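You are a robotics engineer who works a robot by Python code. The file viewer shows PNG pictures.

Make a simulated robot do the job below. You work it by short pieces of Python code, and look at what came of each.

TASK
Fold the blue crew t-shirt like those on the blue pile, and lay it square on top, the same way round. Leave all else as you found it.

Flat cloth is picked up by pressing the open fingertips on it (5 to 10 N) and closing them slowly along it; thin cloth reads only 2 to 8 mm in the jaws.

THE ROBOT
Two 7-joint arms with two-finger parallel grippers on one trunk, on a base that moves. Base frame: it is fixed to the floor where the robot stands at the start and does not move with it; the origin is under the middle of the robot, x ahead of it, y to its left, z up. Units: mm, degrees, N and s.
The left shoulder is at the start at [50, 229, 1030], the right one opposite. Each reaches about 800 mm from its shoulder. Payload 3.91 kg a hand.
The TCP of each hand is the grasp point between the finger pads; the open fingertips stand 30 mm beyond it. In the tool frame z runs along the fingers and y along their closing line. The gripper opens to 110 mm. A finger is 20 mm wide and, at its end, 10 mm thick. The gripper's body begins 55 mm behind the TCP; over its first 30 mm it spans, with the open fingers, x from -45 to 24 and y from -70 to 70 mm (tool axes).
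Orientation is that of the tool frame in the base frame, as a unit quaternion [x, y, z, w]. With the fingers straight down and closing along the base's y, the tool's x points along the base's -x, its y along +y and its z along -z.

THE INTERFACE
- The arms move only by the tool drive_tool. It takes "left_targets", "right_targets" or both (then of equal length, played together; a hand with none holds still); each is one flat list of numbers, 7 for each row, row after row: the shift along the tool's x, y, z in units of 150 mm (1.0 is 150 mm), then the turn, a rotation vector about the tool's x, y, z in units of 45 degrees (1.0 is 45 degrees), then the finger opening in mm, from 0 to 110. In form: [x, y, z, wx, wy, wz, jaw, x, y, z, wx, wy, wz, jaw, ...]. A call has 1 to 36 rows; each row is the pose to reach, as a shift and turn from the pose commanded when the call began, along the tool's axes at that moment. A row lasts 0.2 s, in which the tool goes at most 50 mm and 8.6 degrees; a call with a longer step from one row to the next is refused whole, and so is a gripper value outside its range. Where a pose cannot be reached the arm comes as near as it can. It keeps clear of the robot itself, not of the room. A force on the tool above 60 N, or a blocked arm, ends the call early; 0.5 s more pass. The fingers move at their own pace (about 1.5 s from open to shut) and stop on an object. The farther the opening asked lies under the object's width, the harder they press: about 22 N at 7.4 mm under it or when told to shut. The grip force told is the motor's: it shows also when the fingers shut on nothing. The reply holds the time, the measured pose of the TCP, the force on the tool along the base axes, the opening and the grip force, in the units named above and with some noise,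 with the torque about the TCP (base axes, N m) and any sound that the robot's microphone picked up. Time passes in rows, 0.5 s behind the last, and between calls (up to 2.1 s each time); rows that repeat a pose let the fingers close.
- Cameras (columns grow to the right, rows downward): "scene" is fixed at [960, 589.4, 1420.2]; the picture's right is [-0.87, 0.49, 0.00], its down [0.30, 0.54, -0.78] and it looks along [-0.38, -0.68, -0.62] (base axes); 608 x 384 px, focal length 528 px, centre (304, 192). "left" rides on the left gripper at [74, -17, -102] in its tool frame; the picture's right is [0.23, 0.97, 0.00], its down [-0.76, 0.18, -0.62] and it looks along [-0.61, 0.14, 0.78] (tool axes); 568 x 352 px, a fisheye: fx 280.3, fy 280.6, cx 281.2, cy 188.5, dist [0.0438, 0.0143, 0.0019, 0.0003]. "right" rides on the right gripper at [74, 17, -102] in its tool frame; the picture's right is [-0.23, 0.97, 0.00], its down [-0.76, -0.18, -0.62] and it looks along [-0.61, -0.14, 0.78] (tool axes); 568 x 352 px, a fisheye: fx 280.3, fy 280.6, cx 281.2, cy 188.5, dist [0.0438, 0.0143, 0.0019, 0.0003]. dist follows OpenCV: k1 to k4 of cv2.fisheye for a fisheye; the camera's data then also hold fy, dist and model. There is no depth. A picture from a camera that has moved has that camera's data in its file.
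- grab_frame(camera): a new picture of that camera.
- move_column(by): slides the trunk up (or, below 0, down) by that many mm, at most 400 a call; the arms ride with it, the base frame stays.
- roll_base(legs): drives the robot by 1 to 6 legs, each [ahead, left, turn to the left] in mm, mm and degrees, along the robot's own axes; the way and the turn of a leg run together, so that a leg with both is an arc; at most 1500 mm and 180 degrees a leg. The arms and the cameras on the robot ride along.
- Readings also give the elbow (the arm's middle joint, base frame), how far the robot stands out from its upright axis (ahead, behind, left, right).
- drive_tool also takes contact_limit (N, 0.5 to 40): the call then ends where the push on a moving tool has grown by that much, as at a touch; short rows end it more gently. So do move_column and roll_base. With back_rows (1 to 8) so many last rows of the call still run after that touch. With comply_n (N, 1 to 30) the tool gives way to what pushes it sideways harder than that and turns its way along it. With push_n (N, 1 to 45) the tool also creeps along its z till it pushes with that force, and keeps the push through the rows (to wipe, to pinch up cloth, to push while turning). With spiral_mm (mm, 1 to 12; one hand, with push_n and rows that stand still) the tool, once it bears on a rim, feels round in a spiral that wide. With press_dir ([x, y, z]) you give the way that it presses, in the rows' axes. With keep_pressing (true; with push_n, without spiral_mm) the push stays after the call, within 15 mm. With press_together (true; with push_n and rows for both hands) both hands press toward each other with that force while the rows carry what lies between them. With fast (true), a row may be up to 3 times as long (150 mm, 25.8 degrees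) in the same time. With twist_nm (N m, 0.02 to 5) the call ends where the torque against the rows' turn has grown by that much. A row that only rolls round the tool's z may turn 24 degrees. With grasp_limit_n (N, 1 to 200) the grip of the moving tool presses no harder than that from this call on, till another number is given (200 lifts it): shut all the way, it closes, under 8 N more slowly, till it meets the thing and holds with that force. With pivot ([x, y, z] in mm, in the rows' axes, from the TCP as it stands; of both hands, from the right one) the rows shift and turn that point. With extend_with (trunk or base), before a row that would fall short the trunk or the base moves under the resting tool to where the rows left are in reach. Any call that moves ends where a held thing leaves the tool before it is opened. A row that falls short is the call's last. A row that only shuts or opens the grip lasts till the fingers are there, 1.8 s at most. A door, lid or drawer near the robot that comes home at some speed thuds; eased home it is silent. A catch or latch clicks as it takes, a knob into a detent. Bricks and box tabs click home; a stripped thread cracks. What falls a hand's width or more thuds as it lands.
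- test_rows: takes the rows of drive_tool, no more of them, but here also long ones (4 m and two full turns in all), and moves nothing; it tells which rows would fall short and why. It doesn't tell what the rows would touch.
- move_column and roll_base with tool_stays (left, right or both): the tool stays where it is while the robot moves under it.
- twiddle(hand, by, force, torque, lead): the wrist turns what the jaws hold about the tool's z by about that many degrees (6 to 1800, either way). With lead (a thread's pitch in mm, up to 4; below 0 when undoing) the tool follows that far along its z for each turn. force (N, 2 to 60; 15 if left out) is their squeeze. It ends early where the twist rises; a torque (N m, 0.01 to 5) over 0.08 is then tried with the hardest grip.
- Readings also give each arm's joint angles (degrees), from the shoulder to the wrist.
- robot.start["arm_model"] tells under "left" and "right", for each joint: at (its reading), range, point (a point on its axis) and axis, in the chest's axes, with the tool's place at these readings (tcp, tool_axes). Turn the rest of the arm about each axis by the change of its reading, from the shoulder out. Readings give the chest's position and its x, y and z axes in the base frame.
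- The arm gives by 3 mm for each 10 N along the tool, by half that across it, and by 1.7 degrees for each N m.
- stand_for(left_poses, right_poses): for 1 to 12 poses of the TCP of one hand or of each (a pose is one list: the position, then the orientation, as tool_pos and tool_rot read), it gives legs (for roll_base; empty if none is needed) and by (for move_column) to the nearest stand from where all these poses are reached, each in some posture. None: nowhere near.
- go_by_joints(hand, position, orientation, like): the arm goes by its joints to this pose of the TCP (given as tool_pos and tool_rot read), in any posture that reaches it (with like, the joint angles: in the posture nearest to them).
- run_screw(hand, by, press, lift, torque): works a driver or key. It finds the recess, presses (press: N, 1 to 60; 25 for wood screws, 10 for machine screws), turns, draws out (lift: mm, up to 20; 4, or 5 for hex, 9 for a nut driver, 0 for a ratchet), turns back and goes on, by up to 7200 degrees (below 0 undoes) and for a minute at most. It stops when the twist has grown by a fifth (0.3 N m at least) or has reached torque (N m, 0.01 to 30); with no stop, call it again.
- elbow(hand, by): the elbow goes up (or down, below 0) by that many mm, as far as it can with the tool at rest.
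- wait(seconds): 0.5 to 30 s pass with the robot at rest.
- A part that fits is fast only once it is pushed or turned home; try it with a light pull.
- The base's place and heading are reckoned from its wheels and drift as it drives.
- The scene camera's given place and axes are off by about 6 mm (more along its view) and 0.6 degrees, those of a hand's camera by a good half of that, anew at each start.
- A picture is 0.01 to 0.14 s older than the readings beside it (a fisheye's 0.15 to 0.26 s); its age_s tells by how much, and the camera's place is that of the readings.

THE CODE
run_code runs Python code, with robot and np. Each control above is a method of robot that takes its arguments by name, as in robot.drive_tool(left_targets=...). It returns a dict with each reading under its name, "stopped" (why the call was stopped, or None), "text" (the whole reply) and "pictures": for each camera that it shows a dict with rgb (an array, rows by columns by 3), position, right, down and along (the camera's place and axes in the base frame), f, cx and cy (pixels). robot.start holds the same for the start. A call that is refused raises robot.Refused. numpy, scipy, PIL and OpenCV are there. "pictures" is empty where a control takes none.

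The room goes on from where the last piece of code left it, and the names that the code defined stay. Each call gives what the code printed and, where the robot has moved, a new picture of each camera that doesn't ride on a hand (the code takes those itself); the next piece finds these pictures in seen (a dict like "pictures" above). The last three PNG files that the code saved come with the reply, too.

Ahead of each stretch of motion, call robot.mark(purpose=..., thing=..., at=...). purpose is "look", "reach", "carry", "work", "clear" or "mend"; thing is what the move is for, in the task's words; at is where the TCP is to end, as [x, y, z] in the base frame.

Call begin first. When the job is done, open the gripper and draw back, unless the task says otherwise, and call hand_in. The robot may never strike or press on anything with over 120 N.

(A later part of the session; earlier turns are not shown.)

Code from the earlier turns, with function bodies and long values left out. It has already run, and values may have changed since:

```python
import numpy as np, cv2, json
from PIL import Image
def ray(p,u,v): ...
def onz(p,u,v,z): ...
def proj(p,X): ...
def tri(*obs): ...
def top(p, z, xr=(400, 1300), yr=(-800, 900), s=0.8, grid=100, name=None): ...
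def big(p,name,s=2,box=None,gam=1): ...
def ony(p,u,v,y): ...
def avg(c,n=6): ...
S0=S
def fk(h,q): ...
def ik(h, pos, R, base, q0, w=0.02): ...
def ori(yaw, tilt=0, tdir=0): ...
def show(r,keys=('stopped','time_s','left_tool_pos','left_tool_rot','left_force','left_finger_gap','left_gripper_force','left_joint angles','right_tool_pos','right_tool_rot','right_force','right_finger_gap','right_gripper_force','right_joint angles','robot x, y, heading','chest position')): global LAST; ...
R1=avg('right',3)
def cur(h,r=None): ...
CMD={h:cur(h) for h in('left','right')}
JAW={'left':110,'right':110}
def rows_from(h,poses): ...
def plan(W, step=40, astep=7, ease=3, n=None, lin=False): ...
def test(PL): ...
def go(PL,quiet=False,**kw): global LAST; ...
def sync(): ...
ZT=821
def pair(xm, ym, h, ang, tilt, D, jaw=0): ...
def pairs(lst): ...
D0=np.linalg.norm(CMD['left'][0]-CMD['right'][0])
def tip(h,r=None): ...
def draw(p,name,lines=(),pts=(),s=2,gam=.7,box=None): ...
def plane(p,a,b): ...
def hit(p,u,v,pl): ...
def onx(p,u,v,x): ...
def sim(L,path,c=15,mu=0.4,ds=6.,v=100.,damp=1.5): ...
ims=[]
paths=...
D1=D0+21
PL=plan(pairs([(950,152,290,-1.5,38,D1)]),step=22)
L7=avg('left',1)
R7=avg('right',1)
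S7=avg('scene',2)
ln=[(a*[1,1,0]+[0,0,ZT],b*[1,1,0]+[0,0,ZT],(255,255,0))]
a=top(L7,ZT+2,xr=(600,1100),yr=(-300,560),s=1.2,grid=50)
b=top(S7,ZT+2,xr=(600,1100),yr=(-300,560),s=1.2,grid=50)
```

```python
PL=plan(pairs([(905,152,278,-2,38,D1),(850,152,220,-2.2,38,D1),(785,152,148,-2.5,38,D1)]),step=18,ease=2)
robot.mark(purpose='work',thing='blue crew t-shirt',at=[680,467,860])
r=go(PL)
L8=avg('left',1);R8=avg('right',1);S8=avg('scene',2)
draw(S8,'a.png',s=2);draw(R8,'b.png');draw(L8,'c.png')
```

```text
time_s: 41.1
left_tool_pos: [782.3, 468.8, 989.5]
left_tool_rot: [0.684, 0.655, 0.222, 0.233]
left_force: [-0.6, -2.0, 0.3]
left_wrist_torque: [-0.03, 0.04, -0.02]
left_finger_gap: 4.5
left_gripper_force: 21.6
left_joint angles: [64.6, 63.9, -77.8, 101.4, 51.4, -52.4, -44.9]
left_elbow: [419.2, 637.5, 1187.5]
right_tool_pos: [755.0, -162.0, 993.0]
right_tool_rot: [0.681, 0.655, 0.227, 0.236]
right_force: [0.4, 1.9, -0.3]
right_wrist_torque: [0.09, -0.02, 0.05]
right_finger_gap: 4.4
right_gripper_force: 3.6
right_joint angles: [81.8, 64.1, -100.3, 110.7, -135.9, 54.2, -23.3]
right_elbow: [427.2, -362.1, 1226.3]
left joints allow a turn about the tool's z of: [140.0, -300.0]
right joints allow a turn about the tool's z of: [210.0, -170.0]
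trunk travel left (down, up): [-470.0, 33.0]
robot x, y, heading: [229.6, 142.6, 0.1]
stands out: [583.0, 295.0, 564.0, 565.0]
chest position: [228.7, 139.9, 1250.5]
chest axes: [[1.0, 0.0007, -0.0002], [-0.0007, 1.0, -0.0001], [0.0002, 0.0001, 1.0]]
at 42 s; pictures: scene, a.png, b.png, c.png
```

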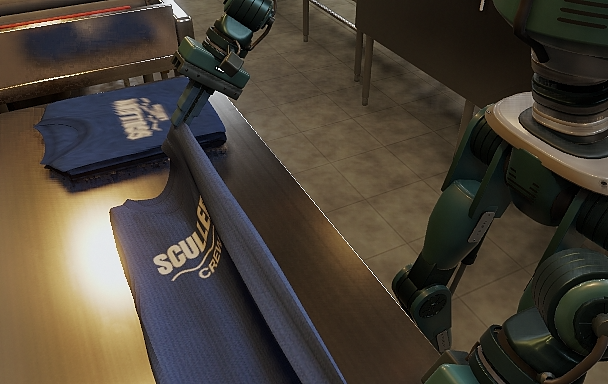

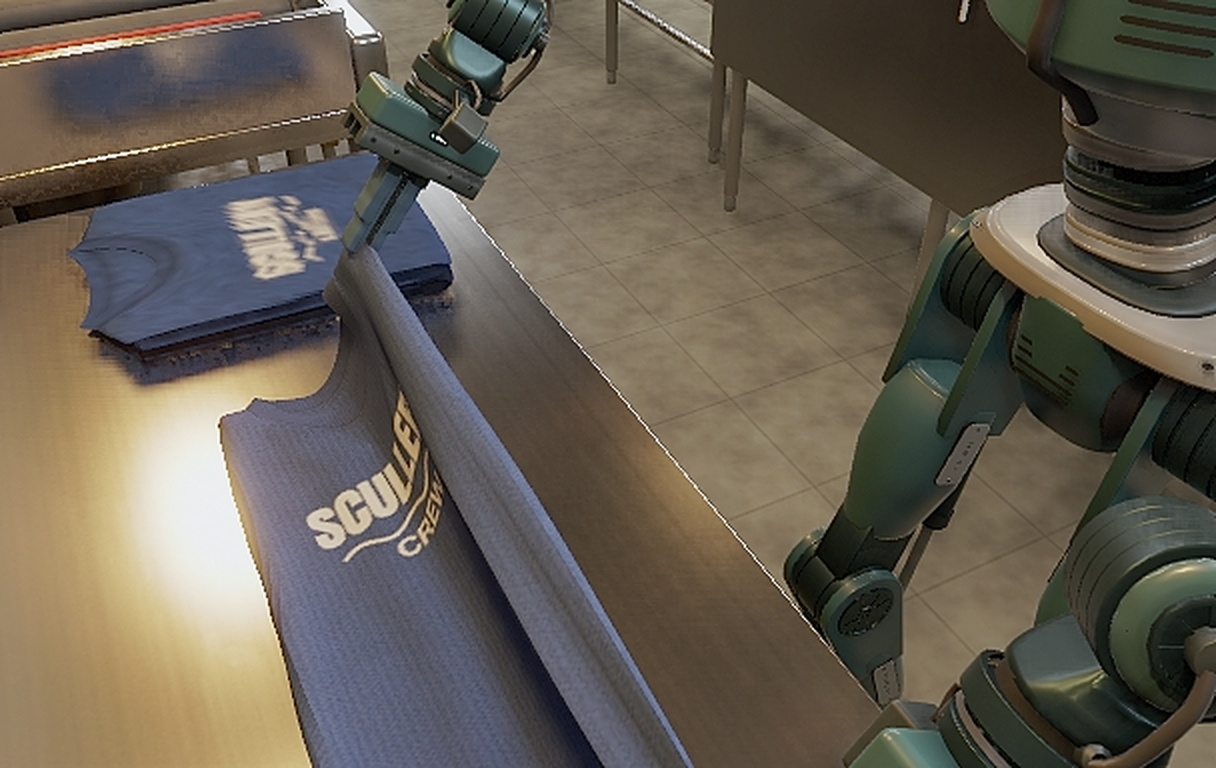

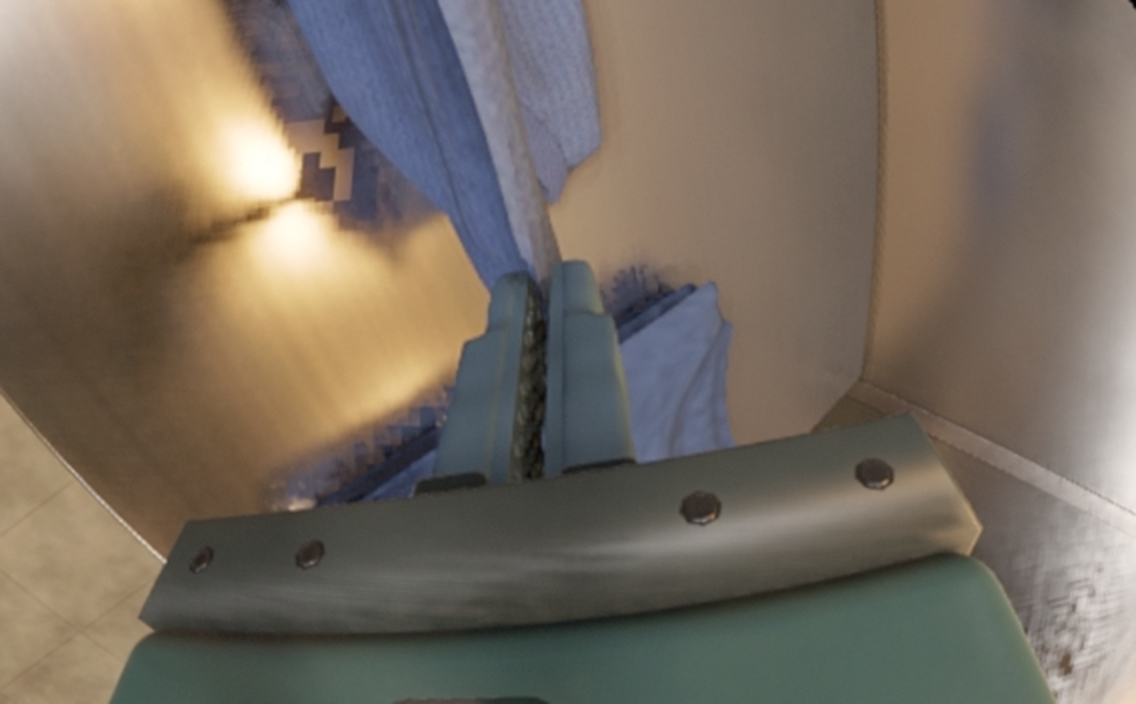

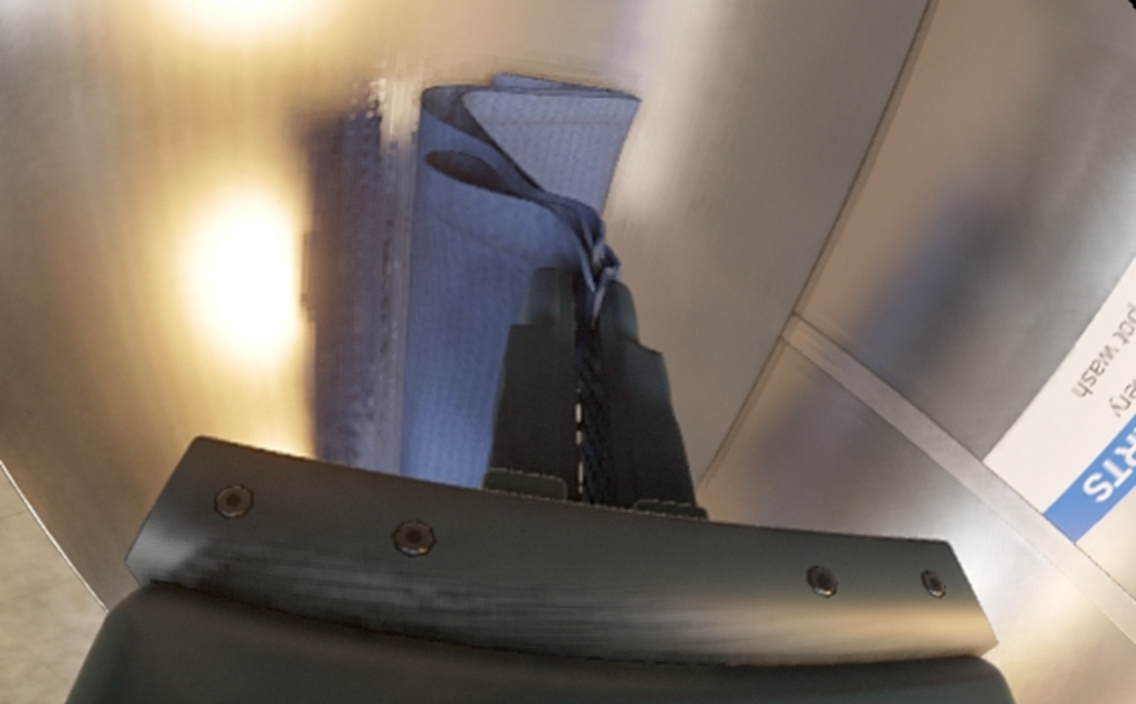

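```python
for n,uv in[('flap corner',(497,74)),('fold hem',(640,98)),('fold',(600,215)),('bend',(422,92))]: print(n,onz(L8,uv[0]/2,uv[1]/2,ZT+4).round(1))
for n,uv in[('fold sh',(220,420)),('collar tip',(254,398)),('S',(308,518)),('S2',(320,548)),('fold',(250,535)),('fold',(282,635)),('fold',(311,767))]: print(n,onz(S8,uv[0]/2,uv[1]/2,ZT+7).round(1))
for n,uv in[('fold sh',(601,146)),('collar tip',(553,203)),('fold',(583,2))]: print('R',n,onz(R8,uv[0]/2,uv[1]/2,ZT+7).round(1))
print(tip('left'),tip('right'))
a=top(L8,ZT+4,xr=(650,1050),yr=(-300,560),s=1.4,grid=50);b=top(S8,ZT+7,xr=(650,1050),yr=(-300,560),s=1.4,grid=50)
Image.fromarray(np.vstack([a,b])).save('a.png')
```

```text
flap corner [859.  496.3 825. ]
fold hem [958.6 487.2 825. ]
fold [950.2 409.8 825. ]
bend [821.1 487.9 825. ]
fold sh [ 913.5 -180.9  828. ]
collar tip [ 880.  -196.6  828. ]
S [881.6 -28.4 828. ]
S2 [882.9   6.8 828. ]
fold [925.6 -32.4 828. ]
fold [930.5  73.2 828. ]
fold [942.8 182.1 828. ]
R fold sh [ 907.8 -185.6  828. ]
R collar tip [ 865.1 -203.3  828. ]
R fold [ 920.6 -103.5  828. ]
[800.55949019 467.96266015 965.71155995] [ 773.54981595 -162.72185206  969.43342923]
at 42 s; pictures: a.png
```

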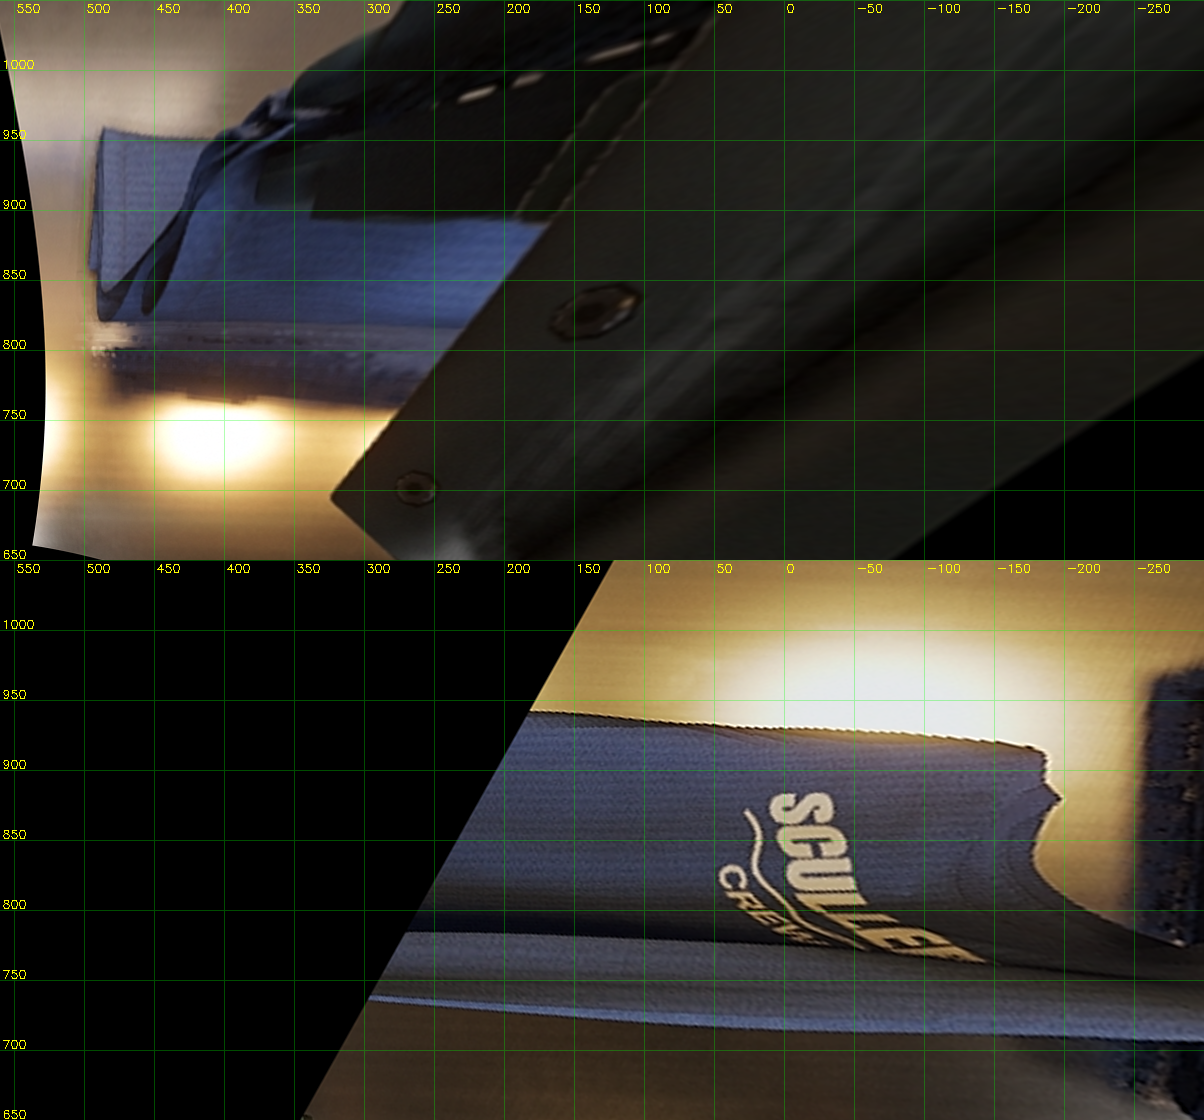

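```python
def two(xl,hl,xr,hr,tilt=38,D=None,ym=152,jaw=0):
    D=D or D1;dy=np.sqrt(D*D-(xl-xr)**2-(hl-hr)**2);ang=-np.degrees(np.arctan2(xl-xr,dy));R=ori(-90+ang,tilt,ang)
    return {'left':(np.array([xl,ym+dy/2,ZT+hl])-30*R[:,2],R,jaw),'right':(np.array([xr,ym-dy/2,ZT+hr])-30*R[:,2],R,jaw)}
def twos(l):
    ps=[two(*a) if isinstance(a,tuple) else two(**a) for a in l];return {h:[p[h] for p in ps] for h in('left','right')}
PL=plan(twos([(770,104,690,118)]),step=16,ease=2)
r=go(PL)
L9=avg('left',1);R9=avg('right',1);S9=avg('scene',2)
top(S9,ZT+7,xr=(600,1000),yr=(-300,400),s=1.7,grid=50,name='a.png');draw(R9,'b.png');draw(L9,'c.png')
```

```text
time_s: 43.9
left_tool_pos: [752.3, 468.5, 944.2]
left_tool_rot: [0.712, 0.624, 0.212, 0.241]
left_force: [-0.7, -1.7, -0.3]
left_wrist_torque: [-0.03, 0.06, -0.02]
left_finger_gap: 4.5
left_gripper_force: 21.9
left_joint angles: [58.5, 66.9, -79.9, 103.9, 47.0, -44.4, -45.5]
left_elbow: [397.9, 646.3, 1180.4]
right_tool_pos: [672.3, -157.6, 964.8]
right_tool_rot: [0.707, 0.626, 0.218, 0.244]
right_force: [0.9, 1.3, -0.4]
right_wrist_torque: [0.04, 0.02, 0.02]
right_finger_gap: 4.4
right_gripper_force: 3.9
right_joint angles: [73.7, 70.9, -101.3, 125.9, -150.9, 60.9, -7.5]
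right_elbow: [390.7, -374.8, 1211.6]
left joints allow a turn about the tool's z of: [160.0, -310.0]
right joints allow a turn about the tool's z of: [190.0, -180.0]
trunk travel left (down, up): [-470.0, 33.0]
robot x, y, heading: [229.6, 142.6, 0.1]
stands out: [553.0, 295.0, 571.0, 580.0]
chest position: [228.6, 139.8, 1250.5]
chest axes: [[1.0, 0.0008, -0.0001], [-0.0008, 1.0, 0.0], [0.0001, 0.0, 1.0]]
at 44 s; pictures: scene, a.png, b.png, c.png
```

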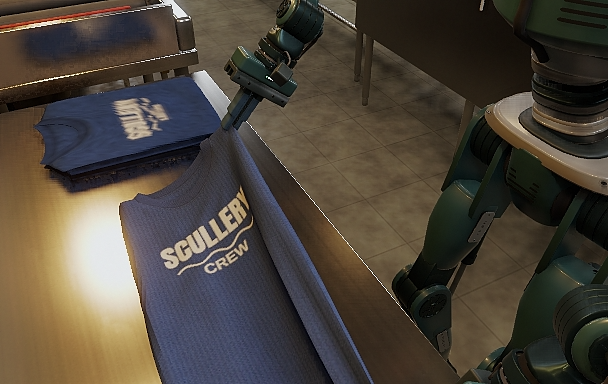

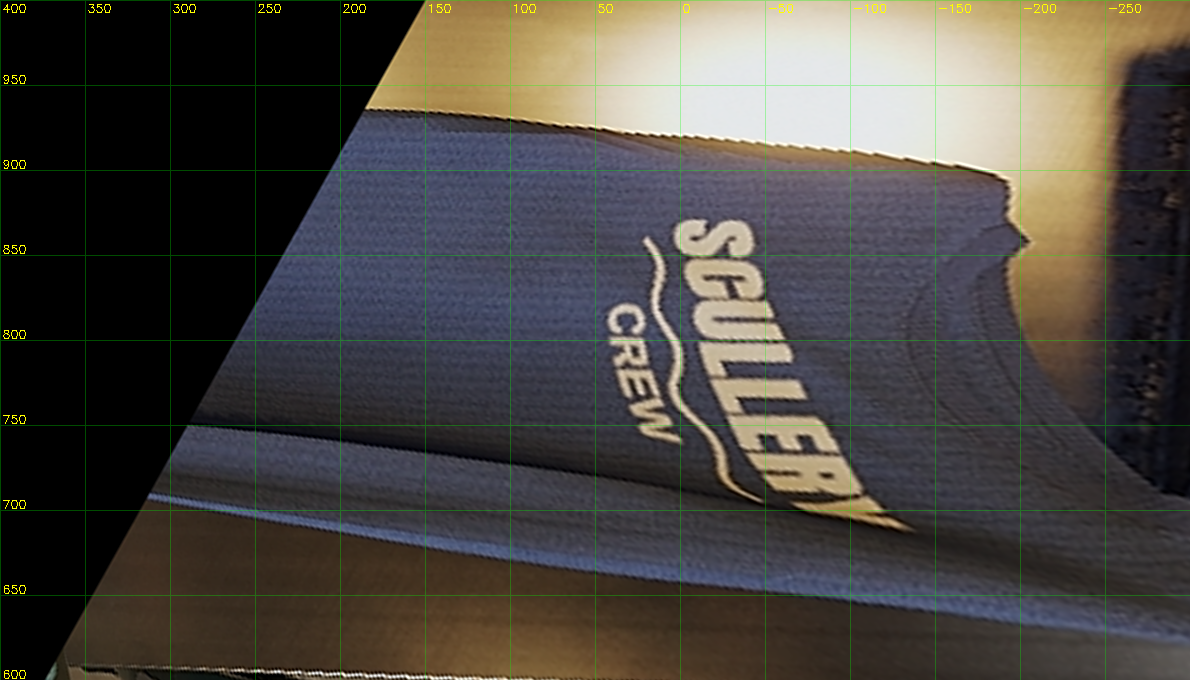

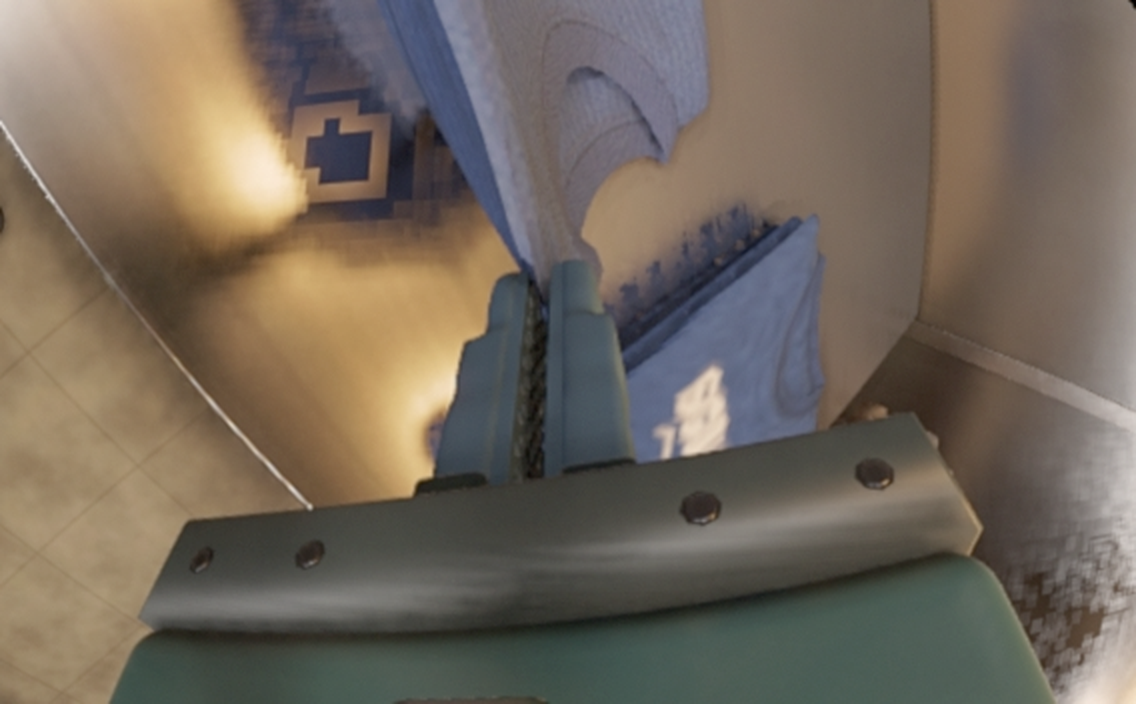

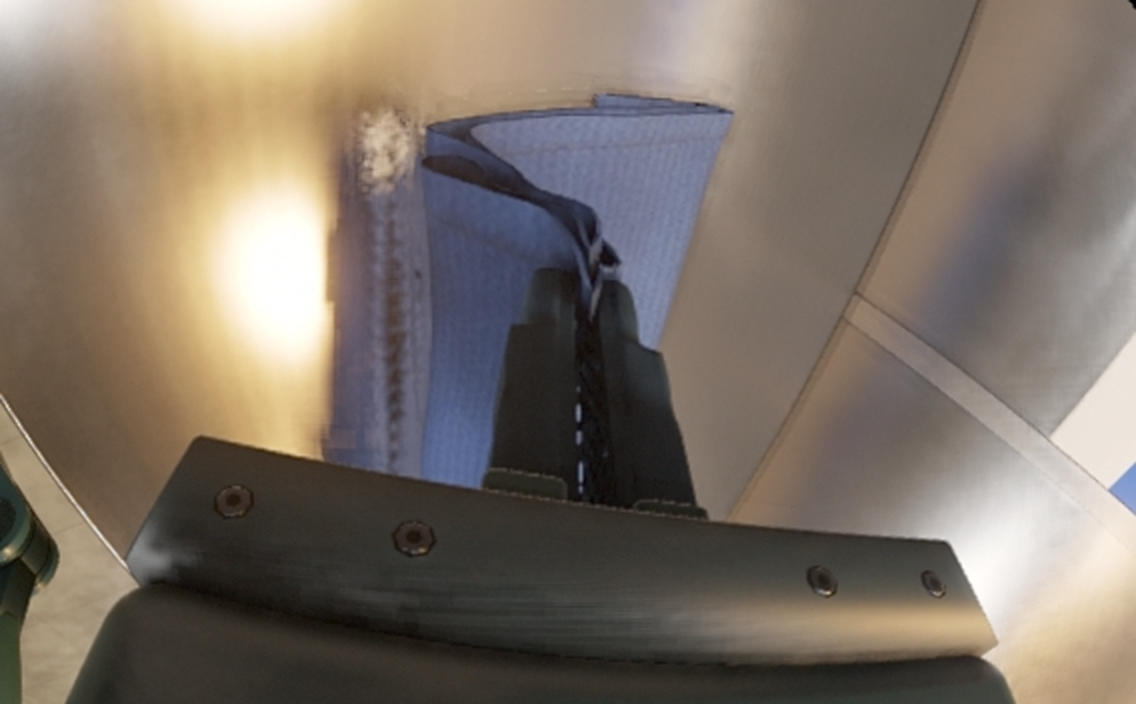

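```python
PL=plan(twos([(728,62,665,68,38,D1),(695,28,650,28,40,D1-4),(685,16,647,14,42,D0+8)]),step=12,ease=2)
test(PL)
r=go(PL)
L10=avg('left',1);R10=avg('right',1);S10=avg('scene',2)
top(S10,ZT+7,xr=(580,1000),yr=(-300,400),s=1.7,grid=50,name='a.png');draw(R10,'b.png');draw(L10,'c.png')
```

```text
14 rows; right hand would fall short: row 8, 9, 10, 11, 12, 13, 14 (row 8: joint 5 at its end (1 is at the shoulder); short by 6.0 mm and 0.0 degrees; another posture of the arm reaches the last pose; with extend_with the robot looks for a place from which the rows are in reach)
time_s: 46.4
left_tool_pos: [701.1, 468.3, 896.0]
left_tool_rot: [0.702, 0.633, 0.217, 0.242]
left_force: [-0.3, -1.4, -0.5]
left_wrist_torque: [-0.05, 0.03, -0.01]
left_finger_gap: 4.5
left_gripper_force: 22.0
left_joint angles: [50.3, 70.4, -83.0, 109.5, 30.6, -40.0, -30.2]
left_elbow: [376.9, 656.2, 1173.1]
right_tool_pos: [644.4, -158.7, 907.4]
right_tool_rot: [0.698, 0.635, 0.224, 0.242]
right_force: [-1.1, 1.8, 0.0]
right_wrist_torque: [0.05, -0.01, 0.07]
right_finger_gap: 4.4
right_gripper_force: 4.1
right_joint angles: [53.7, 71.3, -91.9, 124.3, -163.9, 57.0, -4.7]
right_elbow: [375.0, -374.8, 1178.6]
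right hand out of reach, approached as far as the arm can: row 8 (row 8: joint 5 at its end (1 is at the shoulder); short by 6.0 mm and 0.0 degrees)
left joints allow a turn about the tool's z of: [180.0, -290.0]
right joints allow a turn about the tool's z of: [220.0, -170.0]
trunk travel left (down, up): [-470.0, 33.0]
robot x, y, heading: [229.6, 142.6, 0.1]
stands out: [501.0, 295.0, 578.0, 579.0]
chest position: [228.3, 139.6, 1250.0]
chest axes: [[1.0, 0.0008, 0.0002], [-0.0008, 1.0, 0.0002], [-0.0002, -0.0002, 1.0]]
at 47 s; pictures: scene, a.png, b.png, c.png
```

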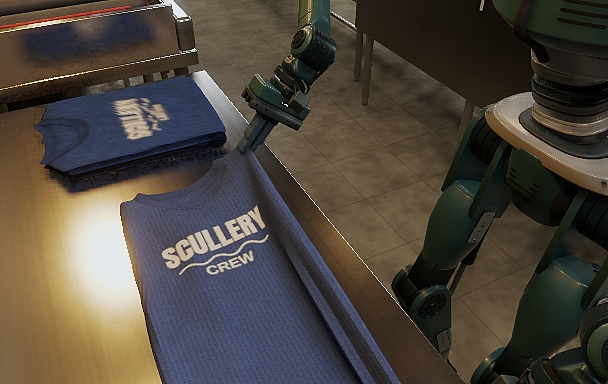

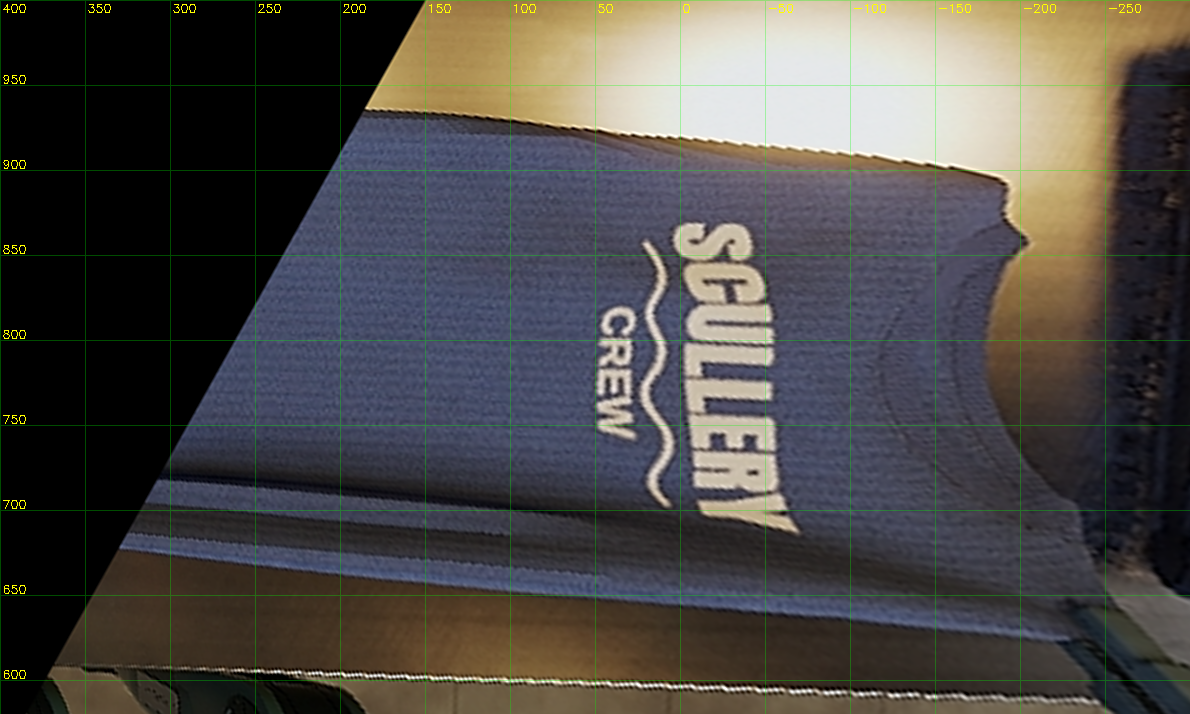

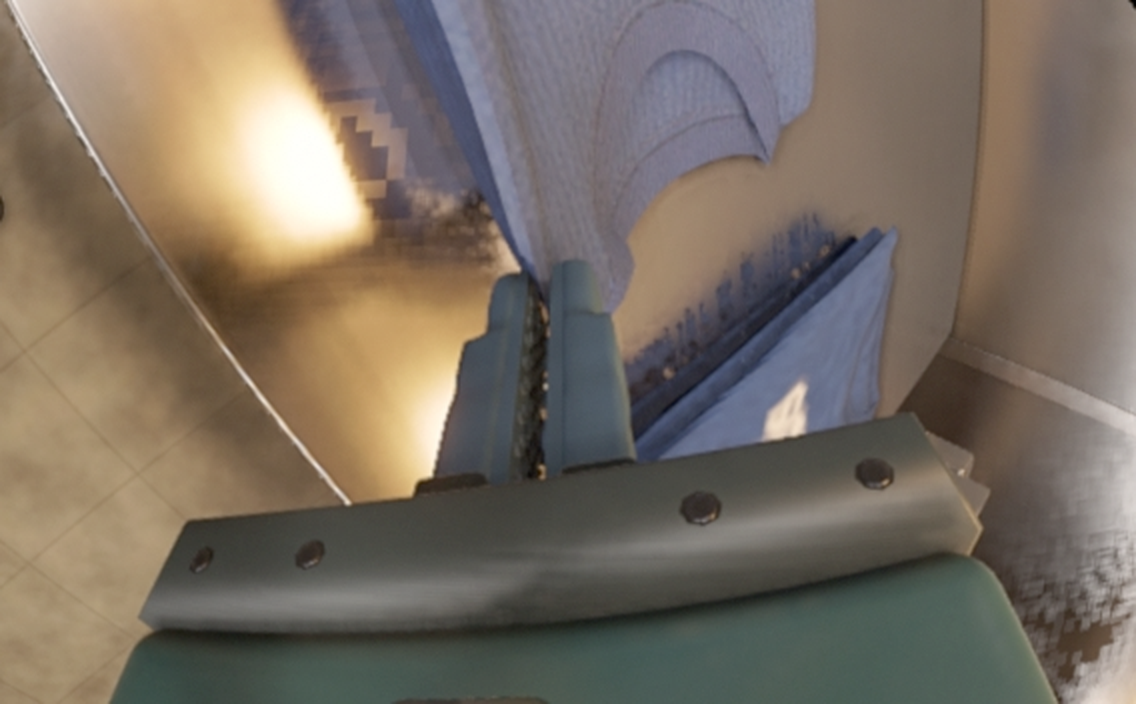

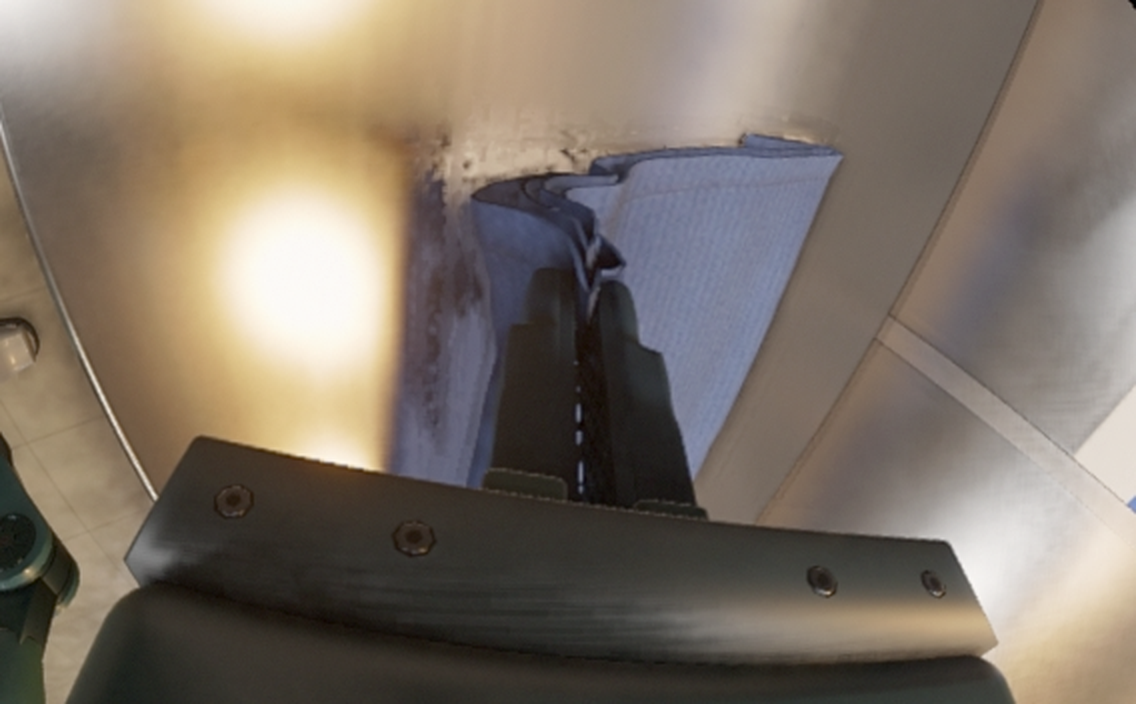

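```python
sync()
L10=avg('left',3)
big(L10,'a.png',8,(215,55,375,175),.6)
for n,uv in[('outer',(473,196)),('corner?',(592,166)),('far flap',(742,136)),('fold',(843,155))]: print(n,onz(L10,uv[0]/2,uv[1]/2,ZT+3).round(1))
print(tip('left'),tip('right'))
for tl in(38,30,22):
    PL=plan(twos([(695,28,652,32,(38+tl)/2,D1-4),(683,16,645,14,tl,D0+8)]),step=12,ease=2);print(tl);test(PL)
```

```text
outer [717.1 475.8 824. ]
corner? [765.1 480.1 824. ]
far flap [853.2 487.8 824. ]
fold [971.9 473.6 824. ]
[719.44686823 466.3469521  872.34459829] [ 663.01679055 -160.30189117  883.92982629]
38
7 rows; right hand would fall short: row 2, 3, 4, 5, 6, 7 (row 2: joint 5 at its end (1 is at the shoulder); short by 5.0 mm and 0.0 degrees; another posture of the arm reaches the last pose; with extend_with the robot looks for a place from which the rows are in reach)
30
7 rows; every row is in reach
22
7 rows; every row is in reach
at 47 s; pictures: scene, a.png
```

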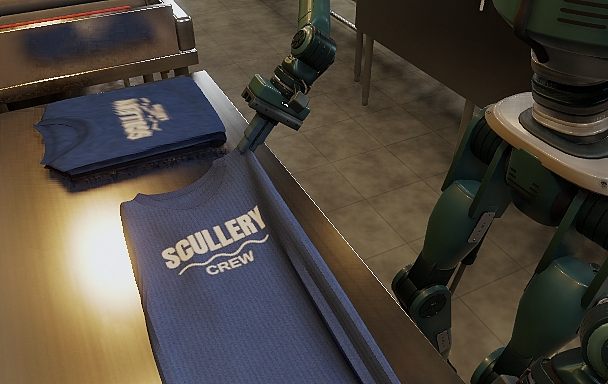

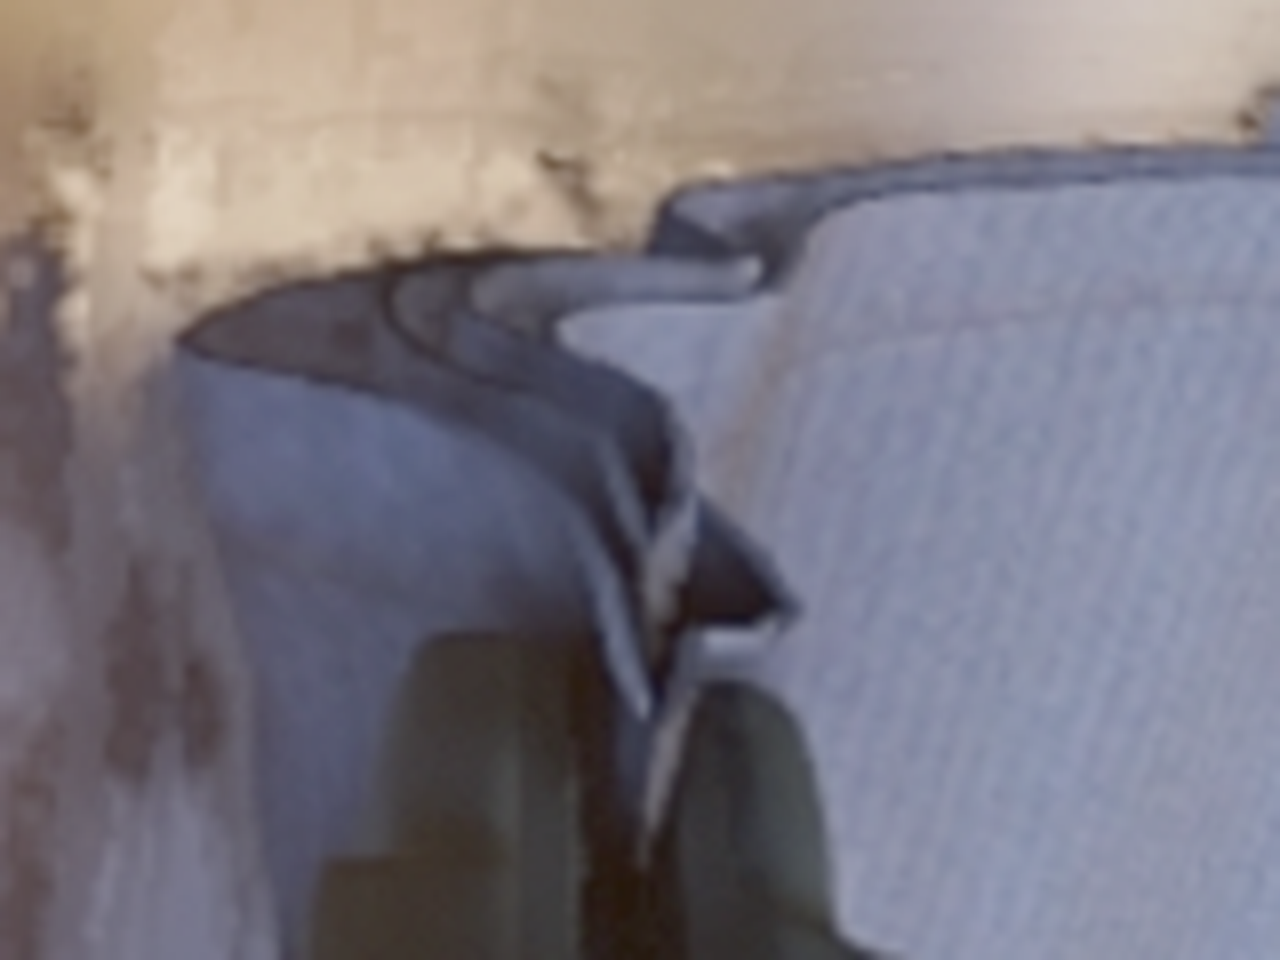

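```python
def ok(PL):
    t=robot.test_rows(**{h+'_targets':rows_from(h,v) for h,v in PL.items()})['text']
    print(len(list(PL.values())[0]),'rows;',t);return 'every row is in reach' in t
PL=plan(twos([(692,30,651,33,33,D1-3),(678,15,643,13,29,D0+9)]),step=10,ease=2)
if ok(PL):
    r=go(PL)
    L11=avg('left',2);R11=avg('right',1);S11=avg('scene',2)
    top(S11,ZT+7,xr=(580,1000),yr=(-300,400),s=1.7,grid=50,name='a.png');draw(R11,'b.png');draw(L11,'c.png')
```

```text
8 rows; every row is in reach
time_s: 48.6
left_tool_pos: [663.3, 464.0, 860.4]
left_tool_rot: [0.703, 0.666, 0.173, 0.182]
left_force: [-0.2, -0.9, 0.3]
left_wrist_torque: [-0.02, -0.02, -0.02]
left_finger_gap: 4.5
left_gripper_force: 21.7
left_joint angles: [48.3, 69.0, -84.8, 110.1, 34.7, -45.8, -29.9]
left_elbow: [376.6, 649.3, 1165.4]
right_tool_pos: [628.8, -158.1, 860.9]
right_tool_rot: [0.705, 0.664, 0.172, 0.184]
right_force: [1.1, 0.3, 0.2]
right_wrist_torque: [0.06, -0.04, 0.04]
right_finger_gap: 4.4
right_gripper_force: 4.3
right_joint angles: [52.6, 68.4, -93.9, 118.6, -155.2, 54.1, -11.3]
right_elbow: [386.8, -370.6, 1168.2]
left joints allow a turn about the tool's z of: [170.0, -280.0]
right joints allow a turn about the tool's z of: [240.0, -190.0]
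trunk travel left (down, up): [-470.0, 33.0]
robot x, y, heading: [229.6, 142.6, 0.1]
stands out: [461.0, 295.0, 575.0, 573.0]
chest position: [228.5, 139.8, 1250.0]
chest axes: [[1.0, 0.0007, 0.0], [-0.0007, 1.0, 0.0], [0.0, 0.0, 1.0]]
at 49 s; pictures: scene, a.png, b.png, c.png
```

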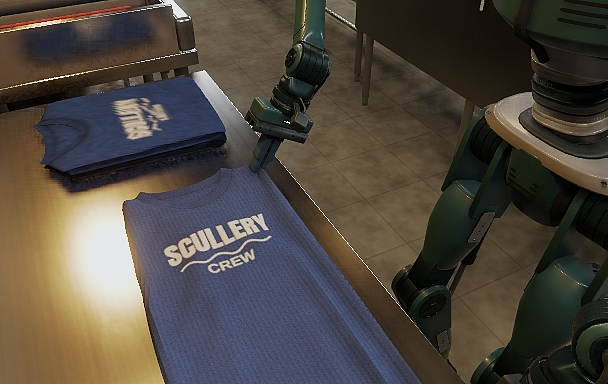

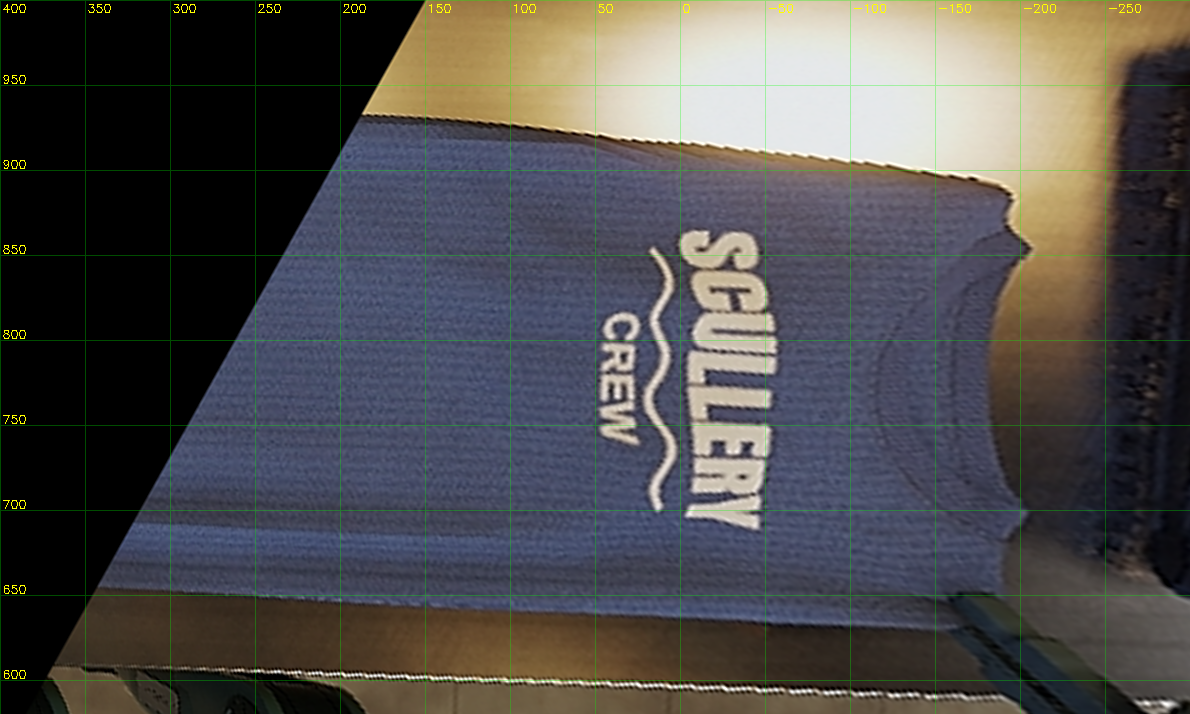

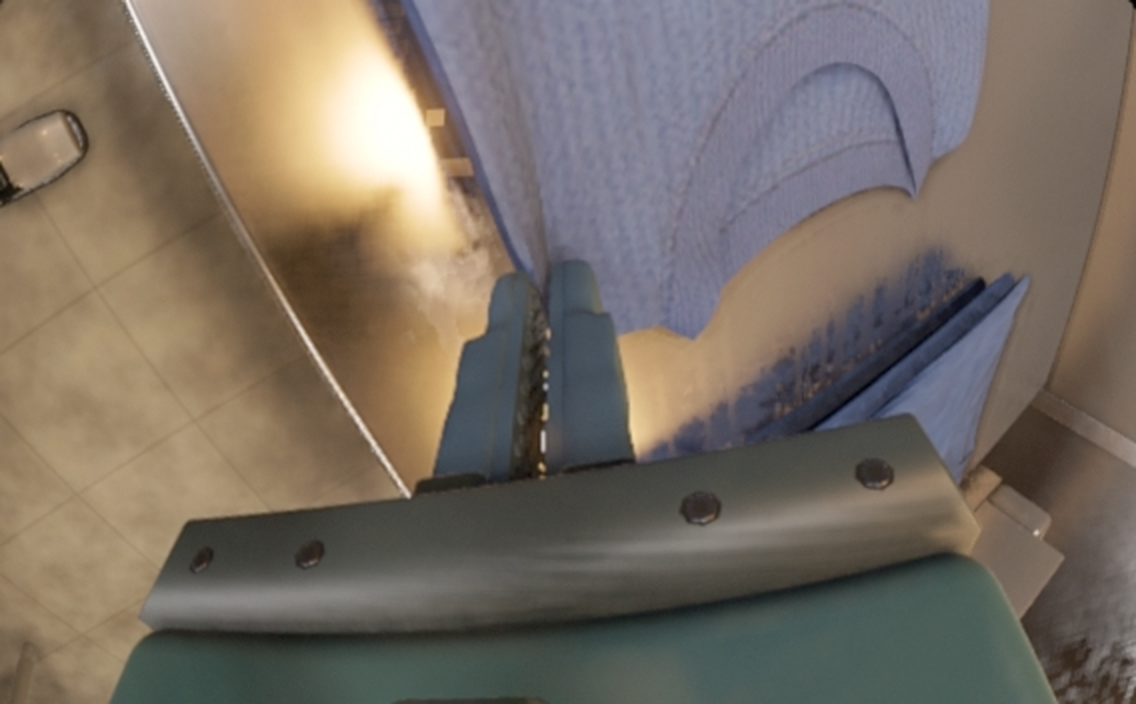

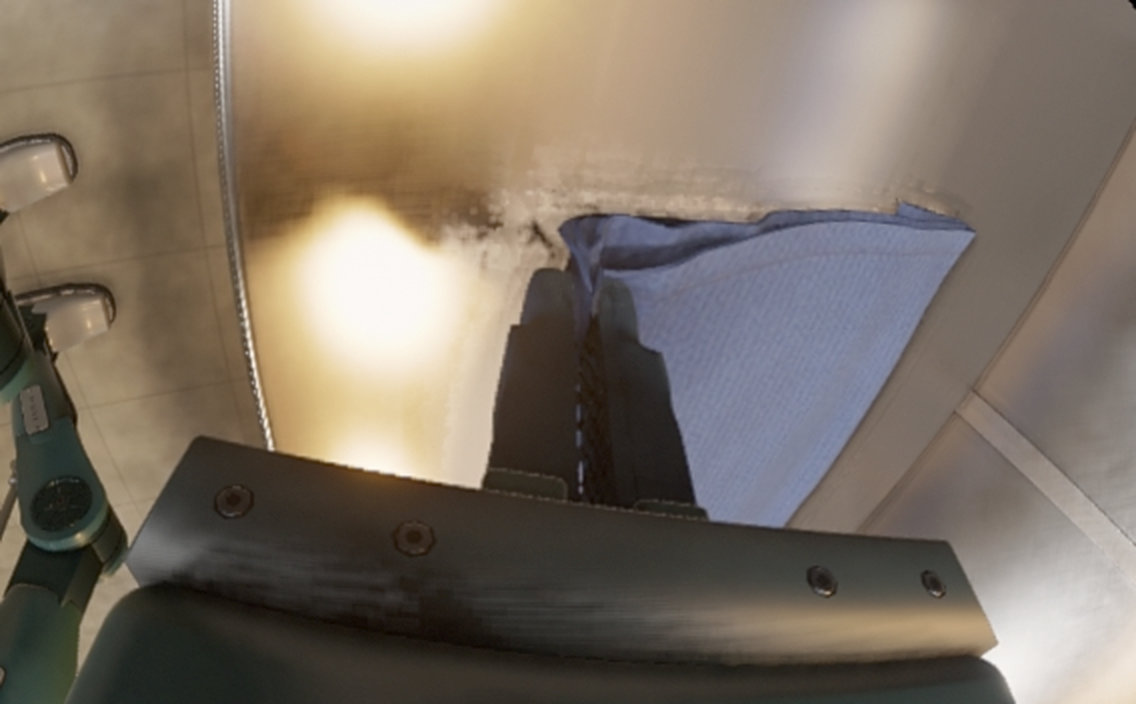

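```python
def pairB(c,ang,h,tilt,Dg,jaw=0,zb=None):
    # ang: heading of the collar direction; left hand lies on its left; fingers lean toward the collar direction
    d=np.array([np.cos(np.radians(ang)),np.sin(np.radians(ang)),0]);e=np.array([-d[1],d[0],0]);R=ori(-90+ang,tilt,ang)
    p=np.array([c[0],c[1],(zb or ZT)+h])-30*R[:,2]
    return {'left':(p+e*Dg/2,R,jaw),'right':(p-e*Dg/2,R,jaw)}
qs={h:np.array(LAST[h+'_joint angles']) for h in('left','right')}
for B1,B2 in [((310,100,1250,0),(290,-330,1250,0)),((310,140,1250,-15),(270,-400,1250,0))]:
  print(B1,B2)
  for h in('left','right'):
    q=qs[h]
    seq=[(B1,pair(700,150,120,-45,10,450)),(B1,pairB((788,141),-93,150,0,205)),(B1,pairB((788,141),-93,0,0,205)),(B1,pairB((788,141),-93,200,0,205)),(B1,pairB((770,141),-80,380,0,205)),(B1,pairB((820,100),-40,430,15,205)),(B1,pairB((900,60),-3,430,30,205)),
         (B2,pairB((1030,-445),-3,420,30,205)),(B2,pairB((850,-438),-3,240,30,205)),(B2,pairB((660,-430),-3,50,35,205))]
    for B,p in seq:
        q,e,a,el=ik(h,p[h][0],p[h][1],B,q)
        print(' ',h,p[h][0].round(),q.round(),round(e,1),round(a,1),el.round())
print('oven',tri((S0,385/2,35/2),(R1,2/2,232/2)))
print('knee',[ony(S11,393,283,y).round() for y in(0,30)],'pelvis',[ony(S11,486,115,y).round() for y in(50,140)])
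for u,v in[(352,38),(385,35),(397,100),(395,128),(330,0)]: print([ony(S0,u/2,v/2,y).round() for y in(-660,-700,-740)])
```

```text
(310, 100, 1250, 0) (290, -330, 1250, 0)
  left [855. 313. 971.] [ 70.  41. -77.  84.  76. -79. -94.] 0.0 0.0 [ 593.  518. 1171.]
  left [ 890.  136. 1001.] [  80.    5.  -82.   51.   78.  -89. -137.] 0.0 0.0 [ 666.  336. 1199.]
  left [890. 136. 851.] [  67.   -5.  -86.   28.   74.  -73. -149.] 0.0 0.0 [ 644.  281. 1134.]
  left [ 890.  136. 1051.] [  85.    5.  -80.   53.   80.  -94. -137.] 0.0 0.0 [ 669.  339. 1224.]
  left [ 871.  159. 1231.] [ 101.    7.  -73.   52.   88. -111. -124.] 0.0 0.0 [ 663.  348. 1314.]
  left [ 880.  184. 1280.] [ 102.   17.  -67.   64.   86. -104.  -82.] 0.0 0.0 [ 654.  400. 1319.]
  left [ 890.  163. 1277.] [100.  17. -69.  77.  69. -99. -38.] 0.0 0.0 [ 656.  400. 1310.]
  left [1020. -342. 1267.] [106. -17. -75.   8.  70. -72. -68.] 25.1 6.4 [ 618. -212. 1333.]
  left [ 840. -335. 1087.] [ 86.  14. -85.  88.  58. -85. -18.] 0.0 0.0 [ 645.  -47. 1230.]
  left [ 648. -327.  896.] [  61.   17. -105.  116.   21.  -91.   14.] 0.0 0.0 [ 603.  -31. 1100.]
  right [537.  -5. 971.] [  55.   30.  -86.  143. -125.  114.   61.] 0.0 0.0 [ 588. -265. 1089.]
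  right [ 686.  146. 1001.] [  59.    4.  -69.   98. -120.  110.   85.] 0.0 0.0 [ 630. -134. 1097.]
  right [686. 146. 851.] [  49.    6.  -79.   86. -132.   91.   78.] 0.0 0.0 [ 595. -140. 1047.]
  right [ 686.  146. 1051.] [  65.    3.  -66.   99. -113.  114.   88.] 0.0 0.0 [ 645. -129. 1126.]
  right [ 669.  123. 1231.] [ 97.   7. -66.  97. -79. 114.  84.] 0.0 0.0 [ 667. -150. 1296.]
  right [ 748.   26. 1280.] [112.  20. -78.  92. -82. 114.  23.] 0.0 0.0 [ 635. -216. 1366.]
  right [ 880.  -42. 1277.] [ 110.   30.  -83.   86. -100.   92.  -33.] 0.0 0.0 [ 620. -269. 1346.]
  right [1010. -547. 1267.] [ 106.   11.  -84.   26. -100.   80.  -72.] 0.0 0.0 [ 635. -600. 1338.]
  right [ 830. -540. 1087.] [  90.   49.  -89.  107. -117.   77.  -26.] 0.0 0.0 [ 560. -779. 1249.]
  right [ 637. -531.  896.] [  94.   38. -146.  134. -163.   70.   38.] 2.9 1.9 [ 593. -740. 1252.]
(310, 140, 1250, -15) (270, -400, 1250, 0)
  left [855. 313. 971.] [ 66.  61. -76.  99.  76. -75. -82.] 0.0 0.0 [ 635.  561. 1187.]
  left [ 890.  136. 1001.] [  79.   25.  -82.   70.   79.  -90. -123.] 0.0 0.0 [ 721.  384. 1195.]
  left [890. 136. 851.] [  66.   19.  -86.   55.   73.  -74. -130.] 0.0 0.0 [ 704.  354. 1129.]
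  left [ 890.  136. 1051.] [  83.   25.  -80.   71.   82.  -95. -123.] 0.0 0.0 [ 724.  385. 1219.]
  left [ 871.  159. 1231.] [ 100.   26.  -73.   71.   92. -113. -109.] 0.0 0.0 [ 720.  391. 1304.]
  left [ 880.  184. 1280.] [ 102.   35.  -68.   80.   89. -106.  -69.] 0.0 0.0 [ 709.  438. 1312.]
  left [ 890.  163. 1277.] [ 101.   33.  -71.   90.   71. -104.  -27.] 0.0 0.0 [ 712.  425. 1310.]
  left [1020. -342. 1267.] [105. -11. -76.   8.  73. -71. -74.] 23.3 6.0 [ 609. -250. 1334.]
  left [ 840. -335. 1087.] [ 86.  24. -84.  92.  59. -81. -25.] 0.0 0.0 [ 610.  -62. 1232.]
  left [ 648. -327.  896.] [  59.   31. -102.  122.   18.  -85.    7.] 0.0 0.0 [ 554.  -26. 1106.]
  right [537.  -5. 971.] [  58.   27.  -86.  137. -125.  110.   44.] 0.0 0.0 [ 500. -277. 1099.]
  right [ 686.  146. 1001.] [  60.   -5.  -71.   90. -122.  109.   73.] 0.0 0.0 [ 572. -117. 1103.]
  right [686. 146. 851.] [  50.   -4.  -82.   77. -132.   90.   66.] 0.0 0.0 [ 538. -115. 1052.]
  right [ 686.  146. 1051.] [  65.   -7.  -67.   91. -117.  114.   75.] 0.0 0.0 [ 584. -113. 1127.]
  right [ 669.  123. 1231.] [ 97.  -3. -66.  89. -82. 114.  70.] 0.0 0.0 [ 602. -142. 1297.]
  right [ 748.   26. 1280.] [108.   7. -73.  82. -90. 114.   9.] 0.0 0.0 [ 577. -187. 1352.]
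  right [ 880.  -42. 1277.] [ 105.   13.  -77.   69. -103.   89.  -46.] 0.0 0.0 [ 570. -219. 1336.]
  right [1010. -547. 1267.] [ 106.   -4.  -79.    8. -106.   76.  -75.] 9.1 2.4 [ 615. -586. 1339.]
  right [ 830. -540. 1087.] [  86.   36.  -85.   99. -120.   82.  -22.] 0.0 0.0 [ 583. -794. 1235.]
  right [ 637. -531.  896.] [  65.   40. -110.  127. -163.   83.   16.] 0.0 0.0 [ 544. -813. 1138.]
oven (array([ 578.1, -571.4,  959.7]), [30.1, 30.1])
knee [array([405.,   0., 540.]), array([434.,  30., 585.])] pelvis [array([299.,  50., 959.]), array([ 409.,  140., 1036.])]
[array([ 615., -660.,  954.]), array([ 604., -700.,  939.]), array([ 593., -740.,  924.])]
[array([ 574., -660.,  950.]), array([ 562., -700.,  935.]), array([ 549., -740.,  920.])]
[array([ 570., -660.,  865.]), array([ 557., -700.,  848.]), array([ 545., -740.,  830.])]
[array([ 577., -660.,  829.]), array([ 565., -700.,  810.]), array([ 553., -740.,  791.])]
[array([ 635., -660., 1003.]), array([ 624., -700.,  989.]), array([ 614., -740.,  976.])]
at 49 s; pictures: none, as the robot has not moved
```

```python
def rel(h,back,up,jaw):
    p,R=CMD[h];return (p-back*R[:,2]+[0,0,up],R,jaw)
hv=pairB((788-80,141+40),-93,160,0,205,60)
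PLa={h:[rel(h,0,1,10),rel(h,0,3,18),rel(h,1,5,26),rel(h,6,7,30),rel(h,16,9,32)] for h in('left','right')}
sv=(dict(CMD),dict(JAW))
for h in PLa: CMD[h]=PLa[h][-1][:2];JAW[h]=32
PLb=plan({'left':[((655,455,930),ori(-98,20),38),((740,330,1000),ori(-135,5),50),hv['left']],
          'right':[((615,-145,930),ori(-98,18),38),((612,10,995),ori(-135,3),50),hv['right']]},step=38,astep=7,ease=2)
CMD.update(sv[0]);JAW.update(sv[1])
PL={h:PLa[h]+PLb[h] for h in PLa}
ok(PL)
```

```text
23 rows; every row is in reach
at 49 s; pictures: scene
```

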